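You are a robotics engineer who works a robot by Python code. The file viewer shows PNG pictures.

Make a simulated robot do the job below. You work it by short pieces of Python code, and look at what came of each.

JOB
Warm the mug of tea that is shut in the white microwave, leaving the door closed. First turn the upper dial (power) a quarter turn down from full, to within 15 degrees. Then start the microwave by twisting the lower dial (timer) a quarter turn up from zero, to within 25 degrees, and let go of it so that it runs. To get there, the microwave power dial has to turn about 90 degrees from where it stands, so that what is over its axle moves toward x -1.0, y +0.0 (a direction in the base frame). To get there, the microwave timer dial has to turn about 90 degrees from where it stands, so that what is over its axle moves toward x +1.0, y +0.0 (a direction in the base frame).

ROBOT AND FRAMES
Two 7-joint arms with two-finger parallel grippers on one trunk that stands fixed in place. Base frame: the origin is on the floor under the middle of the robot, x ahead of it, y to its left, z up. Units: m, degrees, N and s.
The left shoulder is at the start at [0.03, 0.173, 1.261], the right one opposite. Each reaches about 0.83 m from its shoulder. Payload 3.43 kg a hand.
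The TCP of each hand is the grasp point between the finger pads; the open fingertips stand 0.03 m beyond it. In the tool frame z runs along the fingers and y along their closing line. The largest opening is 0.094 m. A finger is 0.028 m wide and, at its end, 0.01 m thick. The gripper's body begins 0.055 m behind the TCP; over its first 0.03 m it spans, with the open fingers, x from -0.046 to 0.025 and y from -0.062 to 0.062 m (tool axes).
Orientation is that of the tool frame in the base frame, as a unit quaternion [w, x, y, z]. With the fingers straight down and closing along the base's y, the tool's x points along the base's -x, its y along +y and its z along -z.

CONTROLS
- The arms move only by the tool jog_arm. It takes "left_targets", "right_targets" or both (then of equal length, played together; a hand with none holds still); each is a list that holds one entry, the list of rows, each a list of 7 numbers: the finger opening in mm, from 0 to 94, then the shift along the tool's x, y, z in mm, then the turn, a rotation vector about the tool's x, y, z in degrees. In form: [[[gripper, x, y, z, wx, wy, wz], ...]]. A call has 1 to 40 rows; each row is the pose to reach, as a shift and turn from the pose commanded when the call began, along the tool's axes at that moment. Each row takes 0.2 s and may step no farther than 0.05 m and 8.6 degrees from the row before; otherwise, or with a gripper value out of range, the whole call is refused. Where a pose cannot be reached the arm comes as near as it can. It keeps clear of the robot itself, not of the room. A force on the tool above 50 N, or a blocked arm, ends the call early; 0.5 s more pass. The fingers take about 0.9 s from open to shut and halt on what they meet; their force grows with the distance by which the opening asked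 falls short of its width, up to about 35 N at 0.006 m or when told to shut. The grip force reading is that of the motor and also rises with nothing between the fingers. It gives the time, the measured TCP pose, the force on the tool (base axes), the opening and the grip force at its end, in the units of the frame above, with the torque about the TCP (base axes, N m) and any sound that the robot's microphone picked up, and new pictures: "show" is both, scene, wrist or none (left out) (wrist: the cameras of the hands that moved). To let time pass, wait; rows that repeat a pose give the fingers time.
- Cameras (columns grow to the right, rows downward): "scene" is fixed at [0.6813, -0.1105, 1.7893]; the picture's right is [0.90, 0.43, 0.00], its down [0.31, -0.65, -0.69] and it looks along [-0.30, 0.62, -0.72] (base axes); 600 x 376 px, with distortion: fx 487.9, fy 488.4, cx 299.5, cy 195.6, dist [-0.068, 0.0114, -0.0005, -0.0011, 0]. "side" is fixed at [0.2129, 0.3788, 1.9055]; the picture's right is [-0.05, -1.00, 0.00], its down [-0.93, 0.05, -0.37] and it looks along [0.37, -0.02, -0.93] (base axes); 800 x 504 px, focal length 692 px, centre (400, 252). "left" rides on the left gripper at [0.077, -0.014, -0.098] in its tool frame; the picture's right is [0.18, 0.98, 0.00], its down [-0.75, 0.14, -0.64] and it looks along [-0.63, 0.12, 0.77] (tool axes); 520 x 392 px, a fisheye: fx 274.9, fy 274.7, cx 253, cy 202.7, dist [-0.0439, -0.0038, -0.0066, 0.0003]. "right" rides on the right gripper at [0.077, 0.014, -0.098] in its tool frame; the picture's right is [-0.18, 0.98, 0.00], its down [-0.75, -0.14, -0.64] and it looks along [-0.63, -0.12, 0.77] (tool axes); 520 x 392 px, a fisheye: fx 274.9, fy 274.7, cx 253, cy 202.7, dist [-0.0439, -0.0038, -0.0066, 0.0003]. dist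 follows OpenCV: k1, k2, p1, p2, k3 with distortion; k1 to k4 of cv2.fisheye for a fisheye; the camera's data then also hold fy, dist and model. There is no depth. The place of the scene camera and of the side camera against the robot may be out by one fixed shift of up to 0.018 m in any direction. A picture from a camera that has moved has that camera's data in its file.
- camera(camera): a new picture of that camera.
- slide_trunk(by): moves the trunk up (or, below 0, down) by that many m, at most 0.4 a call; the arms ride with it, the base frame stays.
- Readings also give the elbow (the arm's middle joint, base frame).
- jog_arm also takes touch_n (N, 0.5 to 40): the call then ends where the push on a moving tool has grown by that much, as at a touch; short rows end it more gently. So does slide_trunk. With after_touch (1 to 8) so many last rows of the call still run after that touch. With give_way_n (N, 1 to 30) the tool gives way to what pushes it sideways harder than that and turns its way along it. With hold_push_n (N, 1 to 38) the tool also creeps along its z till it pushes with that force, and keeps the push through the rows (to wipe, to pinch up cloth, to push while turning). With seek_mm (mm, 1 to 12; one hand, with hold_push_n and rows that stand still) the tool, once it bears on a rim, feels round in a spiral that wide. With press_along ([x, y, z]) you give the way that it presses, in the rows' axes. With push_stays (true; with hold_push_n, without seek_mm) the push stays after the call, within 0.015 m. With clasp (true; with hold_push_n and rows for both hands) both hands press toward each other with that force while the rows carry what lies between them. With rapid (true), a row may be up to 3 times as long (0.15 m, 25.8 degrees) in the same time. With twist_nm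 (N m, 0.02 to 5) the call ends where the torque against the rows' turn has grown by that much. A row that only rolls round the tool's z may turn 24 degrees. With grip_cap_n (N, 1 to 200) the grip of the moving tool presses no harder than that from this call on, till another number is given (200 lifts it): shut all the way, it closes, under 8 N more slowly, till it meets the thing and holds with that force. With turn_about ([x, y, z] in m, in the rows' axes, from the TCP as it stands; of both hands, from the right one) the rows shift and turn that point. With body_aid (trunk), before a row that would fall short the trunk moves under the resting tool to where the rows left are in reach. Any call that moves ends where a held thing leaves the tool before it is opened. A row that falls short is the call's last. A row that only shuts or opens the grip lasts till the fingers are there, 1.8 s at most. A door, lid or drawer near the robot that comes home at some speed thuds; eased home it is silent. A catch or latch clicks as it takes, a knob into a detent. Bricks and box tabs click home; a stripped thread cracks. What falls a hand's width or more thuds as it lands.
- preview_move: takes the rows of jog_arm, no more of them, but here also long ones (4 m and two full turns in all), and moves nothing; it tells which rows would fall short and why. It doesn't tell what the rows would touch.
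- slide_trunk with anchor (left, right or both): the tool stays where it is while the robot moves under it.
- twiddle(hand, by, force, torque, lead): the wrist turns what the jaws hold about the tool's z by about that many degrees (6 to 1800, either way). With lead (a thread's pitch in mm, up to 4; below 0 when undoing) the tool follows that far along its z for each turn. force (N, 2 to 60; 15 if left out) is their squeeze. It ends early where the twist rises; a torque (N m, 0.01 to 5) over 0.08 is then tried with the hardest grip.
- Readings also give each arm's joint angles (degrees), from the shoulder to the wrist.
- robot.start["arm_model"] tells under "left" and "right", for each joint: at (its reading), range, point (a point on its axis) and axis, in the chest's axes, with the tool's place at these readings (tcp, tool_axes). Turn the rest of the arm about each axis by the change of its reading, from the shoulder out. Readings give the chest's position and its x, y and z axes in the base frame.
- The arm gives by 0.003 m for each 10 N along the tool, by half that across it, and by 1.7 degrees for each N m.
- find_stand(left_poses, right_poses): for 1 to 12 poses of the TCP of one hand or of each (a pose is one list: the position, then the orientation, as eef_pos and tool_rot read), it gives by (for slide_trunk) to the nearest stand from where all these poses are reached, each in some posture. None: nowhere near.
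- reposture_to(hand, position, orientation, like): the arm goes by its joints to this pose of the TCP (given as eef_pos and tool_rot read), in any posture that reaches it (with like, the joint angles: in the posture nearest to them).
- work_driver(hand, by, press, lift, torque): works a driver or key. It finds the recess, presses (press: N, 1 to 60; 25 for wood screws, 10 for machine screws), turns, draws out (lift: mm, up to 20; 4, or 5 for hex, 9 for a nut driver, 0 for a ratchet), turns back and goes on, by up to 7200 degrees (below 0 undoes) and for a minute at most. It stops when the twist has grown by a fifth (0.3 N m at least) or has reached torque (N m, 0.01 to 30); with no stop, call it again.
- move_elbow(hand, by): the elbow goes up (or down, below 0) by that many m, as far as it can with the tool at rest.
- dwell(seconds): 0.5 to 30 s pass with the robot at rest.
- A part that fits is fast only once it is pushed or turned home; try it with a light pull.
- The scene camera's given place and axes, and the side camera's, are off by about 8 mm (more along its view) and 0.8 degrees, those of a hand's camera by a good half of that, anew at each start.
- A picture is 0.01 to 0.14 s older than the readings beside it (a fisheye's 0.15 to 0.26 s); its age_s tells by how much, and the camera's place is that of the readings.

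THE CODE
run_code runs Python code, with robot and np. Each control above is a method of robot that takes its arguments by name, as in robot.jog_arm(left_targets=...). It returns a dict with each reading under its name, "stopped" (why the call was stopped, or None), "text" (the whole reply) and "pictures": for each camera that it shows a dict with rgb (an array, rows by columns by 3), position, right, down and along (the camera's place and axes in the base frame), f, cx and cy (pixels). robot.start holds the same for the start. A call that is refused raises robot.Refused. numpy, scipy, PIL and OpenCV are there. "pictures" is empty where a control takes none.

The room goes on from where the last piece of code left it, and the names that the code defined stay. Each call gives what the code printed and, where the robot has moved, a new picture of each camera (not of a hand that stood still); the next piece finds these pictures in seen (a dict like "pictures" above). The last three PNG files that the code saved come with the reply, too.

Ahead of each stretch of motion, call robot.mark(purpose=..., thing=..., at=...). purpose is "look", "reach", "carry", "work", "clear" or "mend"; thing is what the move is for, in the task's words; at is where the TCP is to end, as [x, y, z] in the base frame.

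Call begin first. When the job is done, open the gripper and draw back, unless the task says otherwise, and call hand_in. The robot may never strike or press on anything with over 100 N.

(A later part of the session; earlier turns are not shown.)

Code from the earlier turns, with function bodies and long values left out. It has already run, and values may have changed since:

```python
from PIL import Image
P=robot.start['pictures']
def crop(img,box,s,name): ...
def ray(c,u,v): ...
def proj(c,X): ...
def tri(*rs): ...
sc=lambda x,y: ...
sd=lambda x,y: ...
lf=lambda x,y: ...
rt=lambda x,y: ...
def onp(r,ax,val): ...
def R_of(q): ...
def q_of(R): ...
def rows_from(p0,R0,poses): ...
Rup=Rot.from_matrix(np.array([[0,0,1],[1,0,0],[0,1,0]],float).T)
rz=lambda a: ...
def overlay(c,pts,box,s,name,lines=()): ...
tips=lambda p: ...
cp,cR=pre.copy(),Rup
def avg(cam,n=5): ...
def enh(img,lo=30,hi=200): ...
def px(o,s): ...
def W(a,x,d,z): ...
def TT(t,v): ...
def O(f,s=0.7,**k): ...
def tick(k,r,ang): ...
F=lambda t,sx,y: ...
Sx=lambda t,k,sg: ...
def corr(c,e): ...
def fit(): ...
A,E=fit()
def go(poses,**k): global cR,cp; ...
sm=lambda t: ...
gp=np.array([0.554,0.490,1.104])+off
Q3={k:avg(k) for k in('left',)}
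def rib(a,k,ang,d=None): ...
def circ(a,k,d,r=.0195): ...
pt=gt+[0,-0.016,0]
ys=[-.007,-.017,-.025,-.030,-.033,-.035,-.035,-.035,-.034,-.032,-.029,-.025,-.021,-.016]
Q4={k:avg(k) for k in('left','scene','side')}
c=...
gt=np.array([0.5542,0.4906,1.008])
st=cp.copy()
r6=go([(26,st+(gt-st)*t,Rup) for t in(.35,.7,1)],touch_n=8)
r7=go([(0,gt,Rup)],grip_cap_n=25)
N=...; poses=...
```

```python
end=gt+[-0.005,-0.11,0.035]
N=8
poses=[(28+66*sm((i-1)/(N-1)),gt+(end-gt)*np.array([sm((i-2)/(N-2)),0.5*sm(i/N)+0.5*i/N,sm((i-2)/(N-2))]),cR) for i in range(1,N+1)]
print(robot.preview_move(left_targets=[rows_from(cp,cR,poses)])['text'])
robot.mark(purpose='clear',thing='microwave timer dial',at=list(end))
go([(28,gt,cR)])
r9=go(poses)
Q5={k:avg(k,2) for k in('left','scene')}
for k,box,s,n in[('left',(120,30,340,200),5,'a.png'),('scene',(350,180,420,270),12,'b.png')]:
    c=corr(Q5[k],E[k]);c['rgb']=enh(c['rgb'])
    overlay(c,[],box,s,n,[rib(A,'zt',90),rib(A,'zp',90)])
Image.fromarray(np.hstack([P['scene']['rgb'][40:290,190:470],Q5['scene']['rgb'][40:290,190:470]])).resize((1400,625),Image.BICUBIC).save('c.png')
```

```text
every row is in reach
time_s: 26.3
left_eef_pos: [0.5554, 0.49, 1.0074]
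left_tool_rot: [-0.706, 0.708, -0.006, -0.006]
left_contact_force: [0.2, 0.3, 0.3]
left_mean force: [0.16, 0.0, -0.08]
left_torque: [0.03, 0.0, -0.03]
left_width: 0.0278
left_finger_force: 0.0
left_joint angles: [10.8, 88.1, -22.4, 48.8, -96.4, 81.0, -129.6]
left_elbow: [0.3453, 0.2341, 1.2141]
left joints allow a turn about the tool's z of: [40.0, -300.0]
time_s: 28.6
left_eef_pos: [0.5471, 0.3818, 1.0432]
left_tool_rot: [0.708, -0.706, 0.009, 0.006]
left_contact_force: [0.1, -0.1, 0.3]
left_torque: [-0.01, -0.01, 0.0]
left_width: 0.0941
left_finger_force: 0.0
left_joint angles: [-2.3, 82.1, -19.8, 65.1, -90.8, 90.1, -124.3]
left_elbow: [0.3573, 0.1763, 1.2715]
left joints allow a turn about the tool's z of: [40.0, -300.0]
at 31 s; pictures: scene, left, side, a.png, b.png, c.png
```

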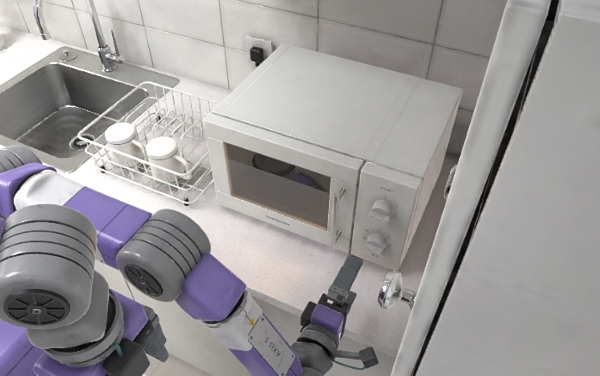

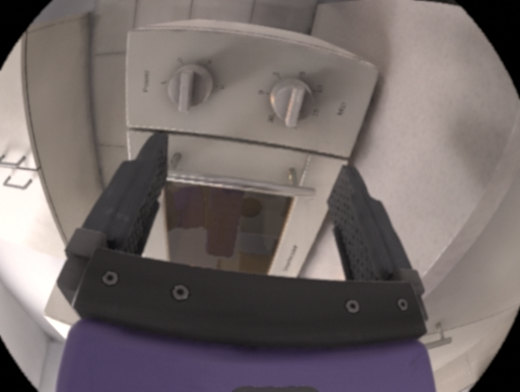

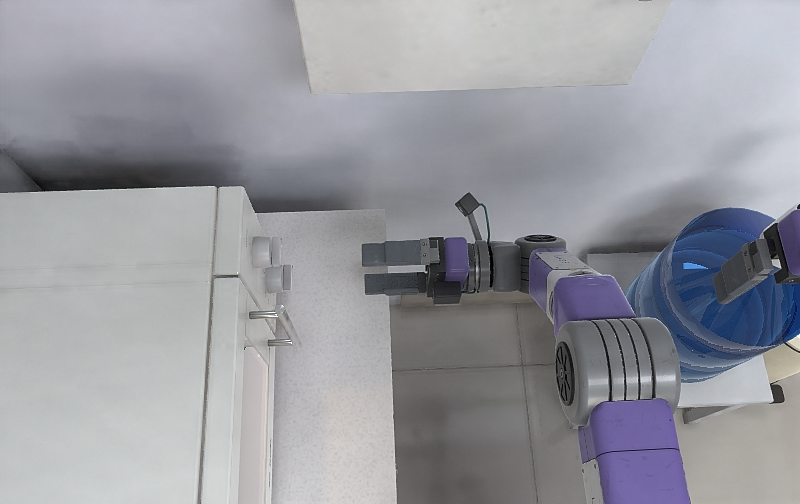

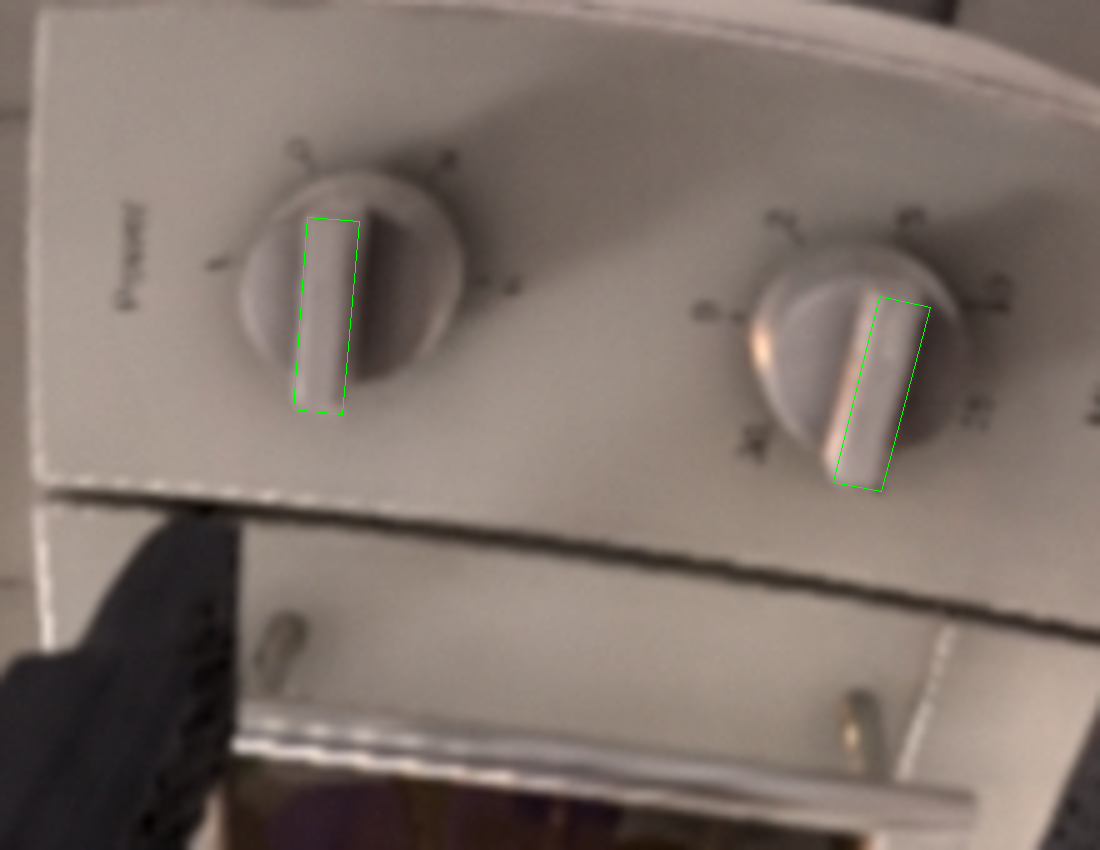

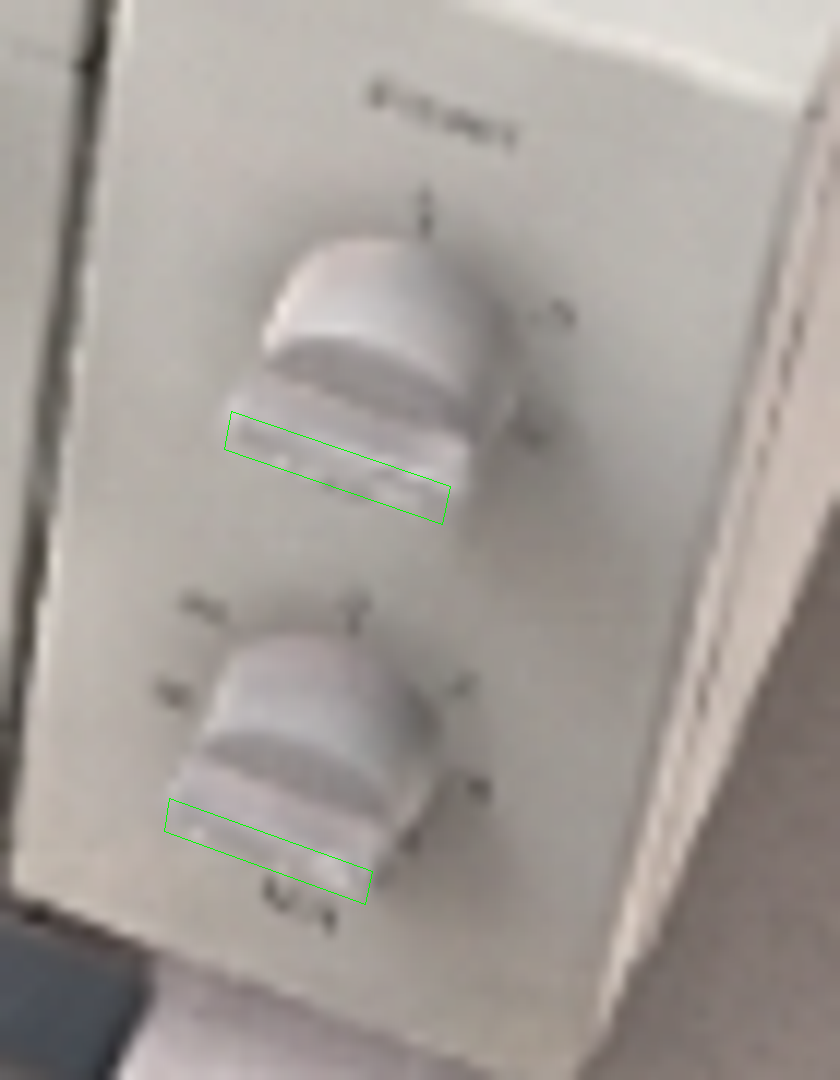

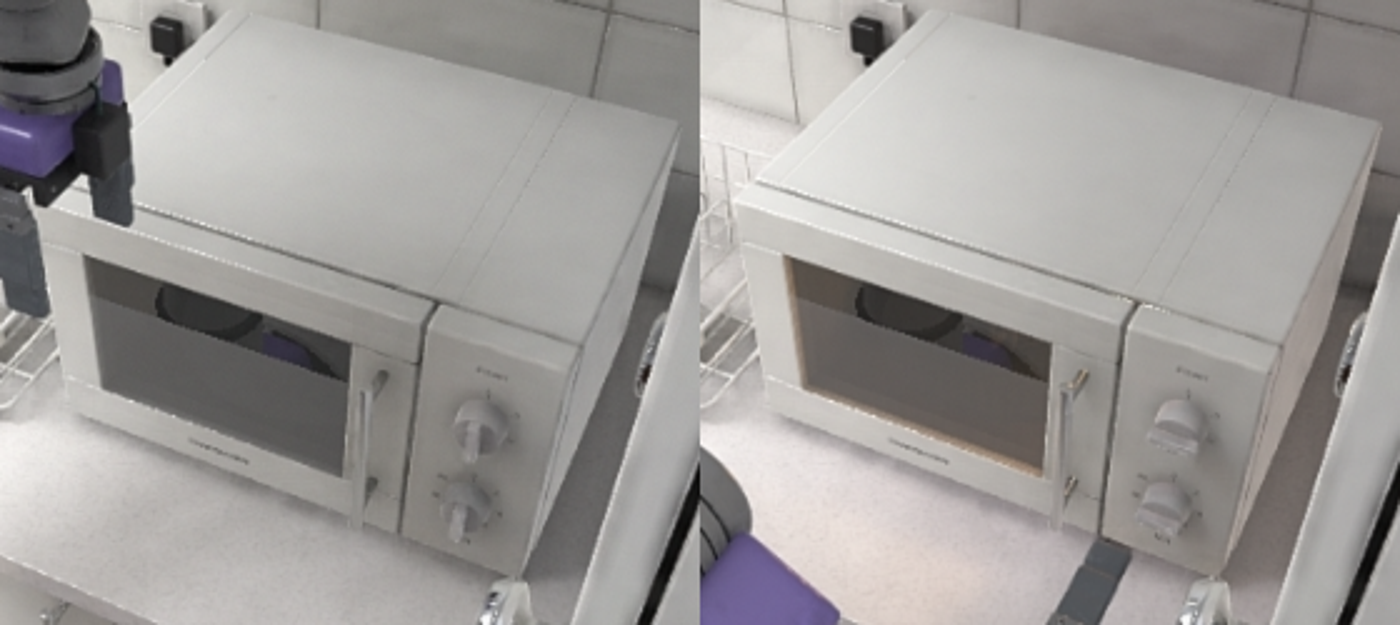

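Request:
hand_in()

```text
Handed in.
```

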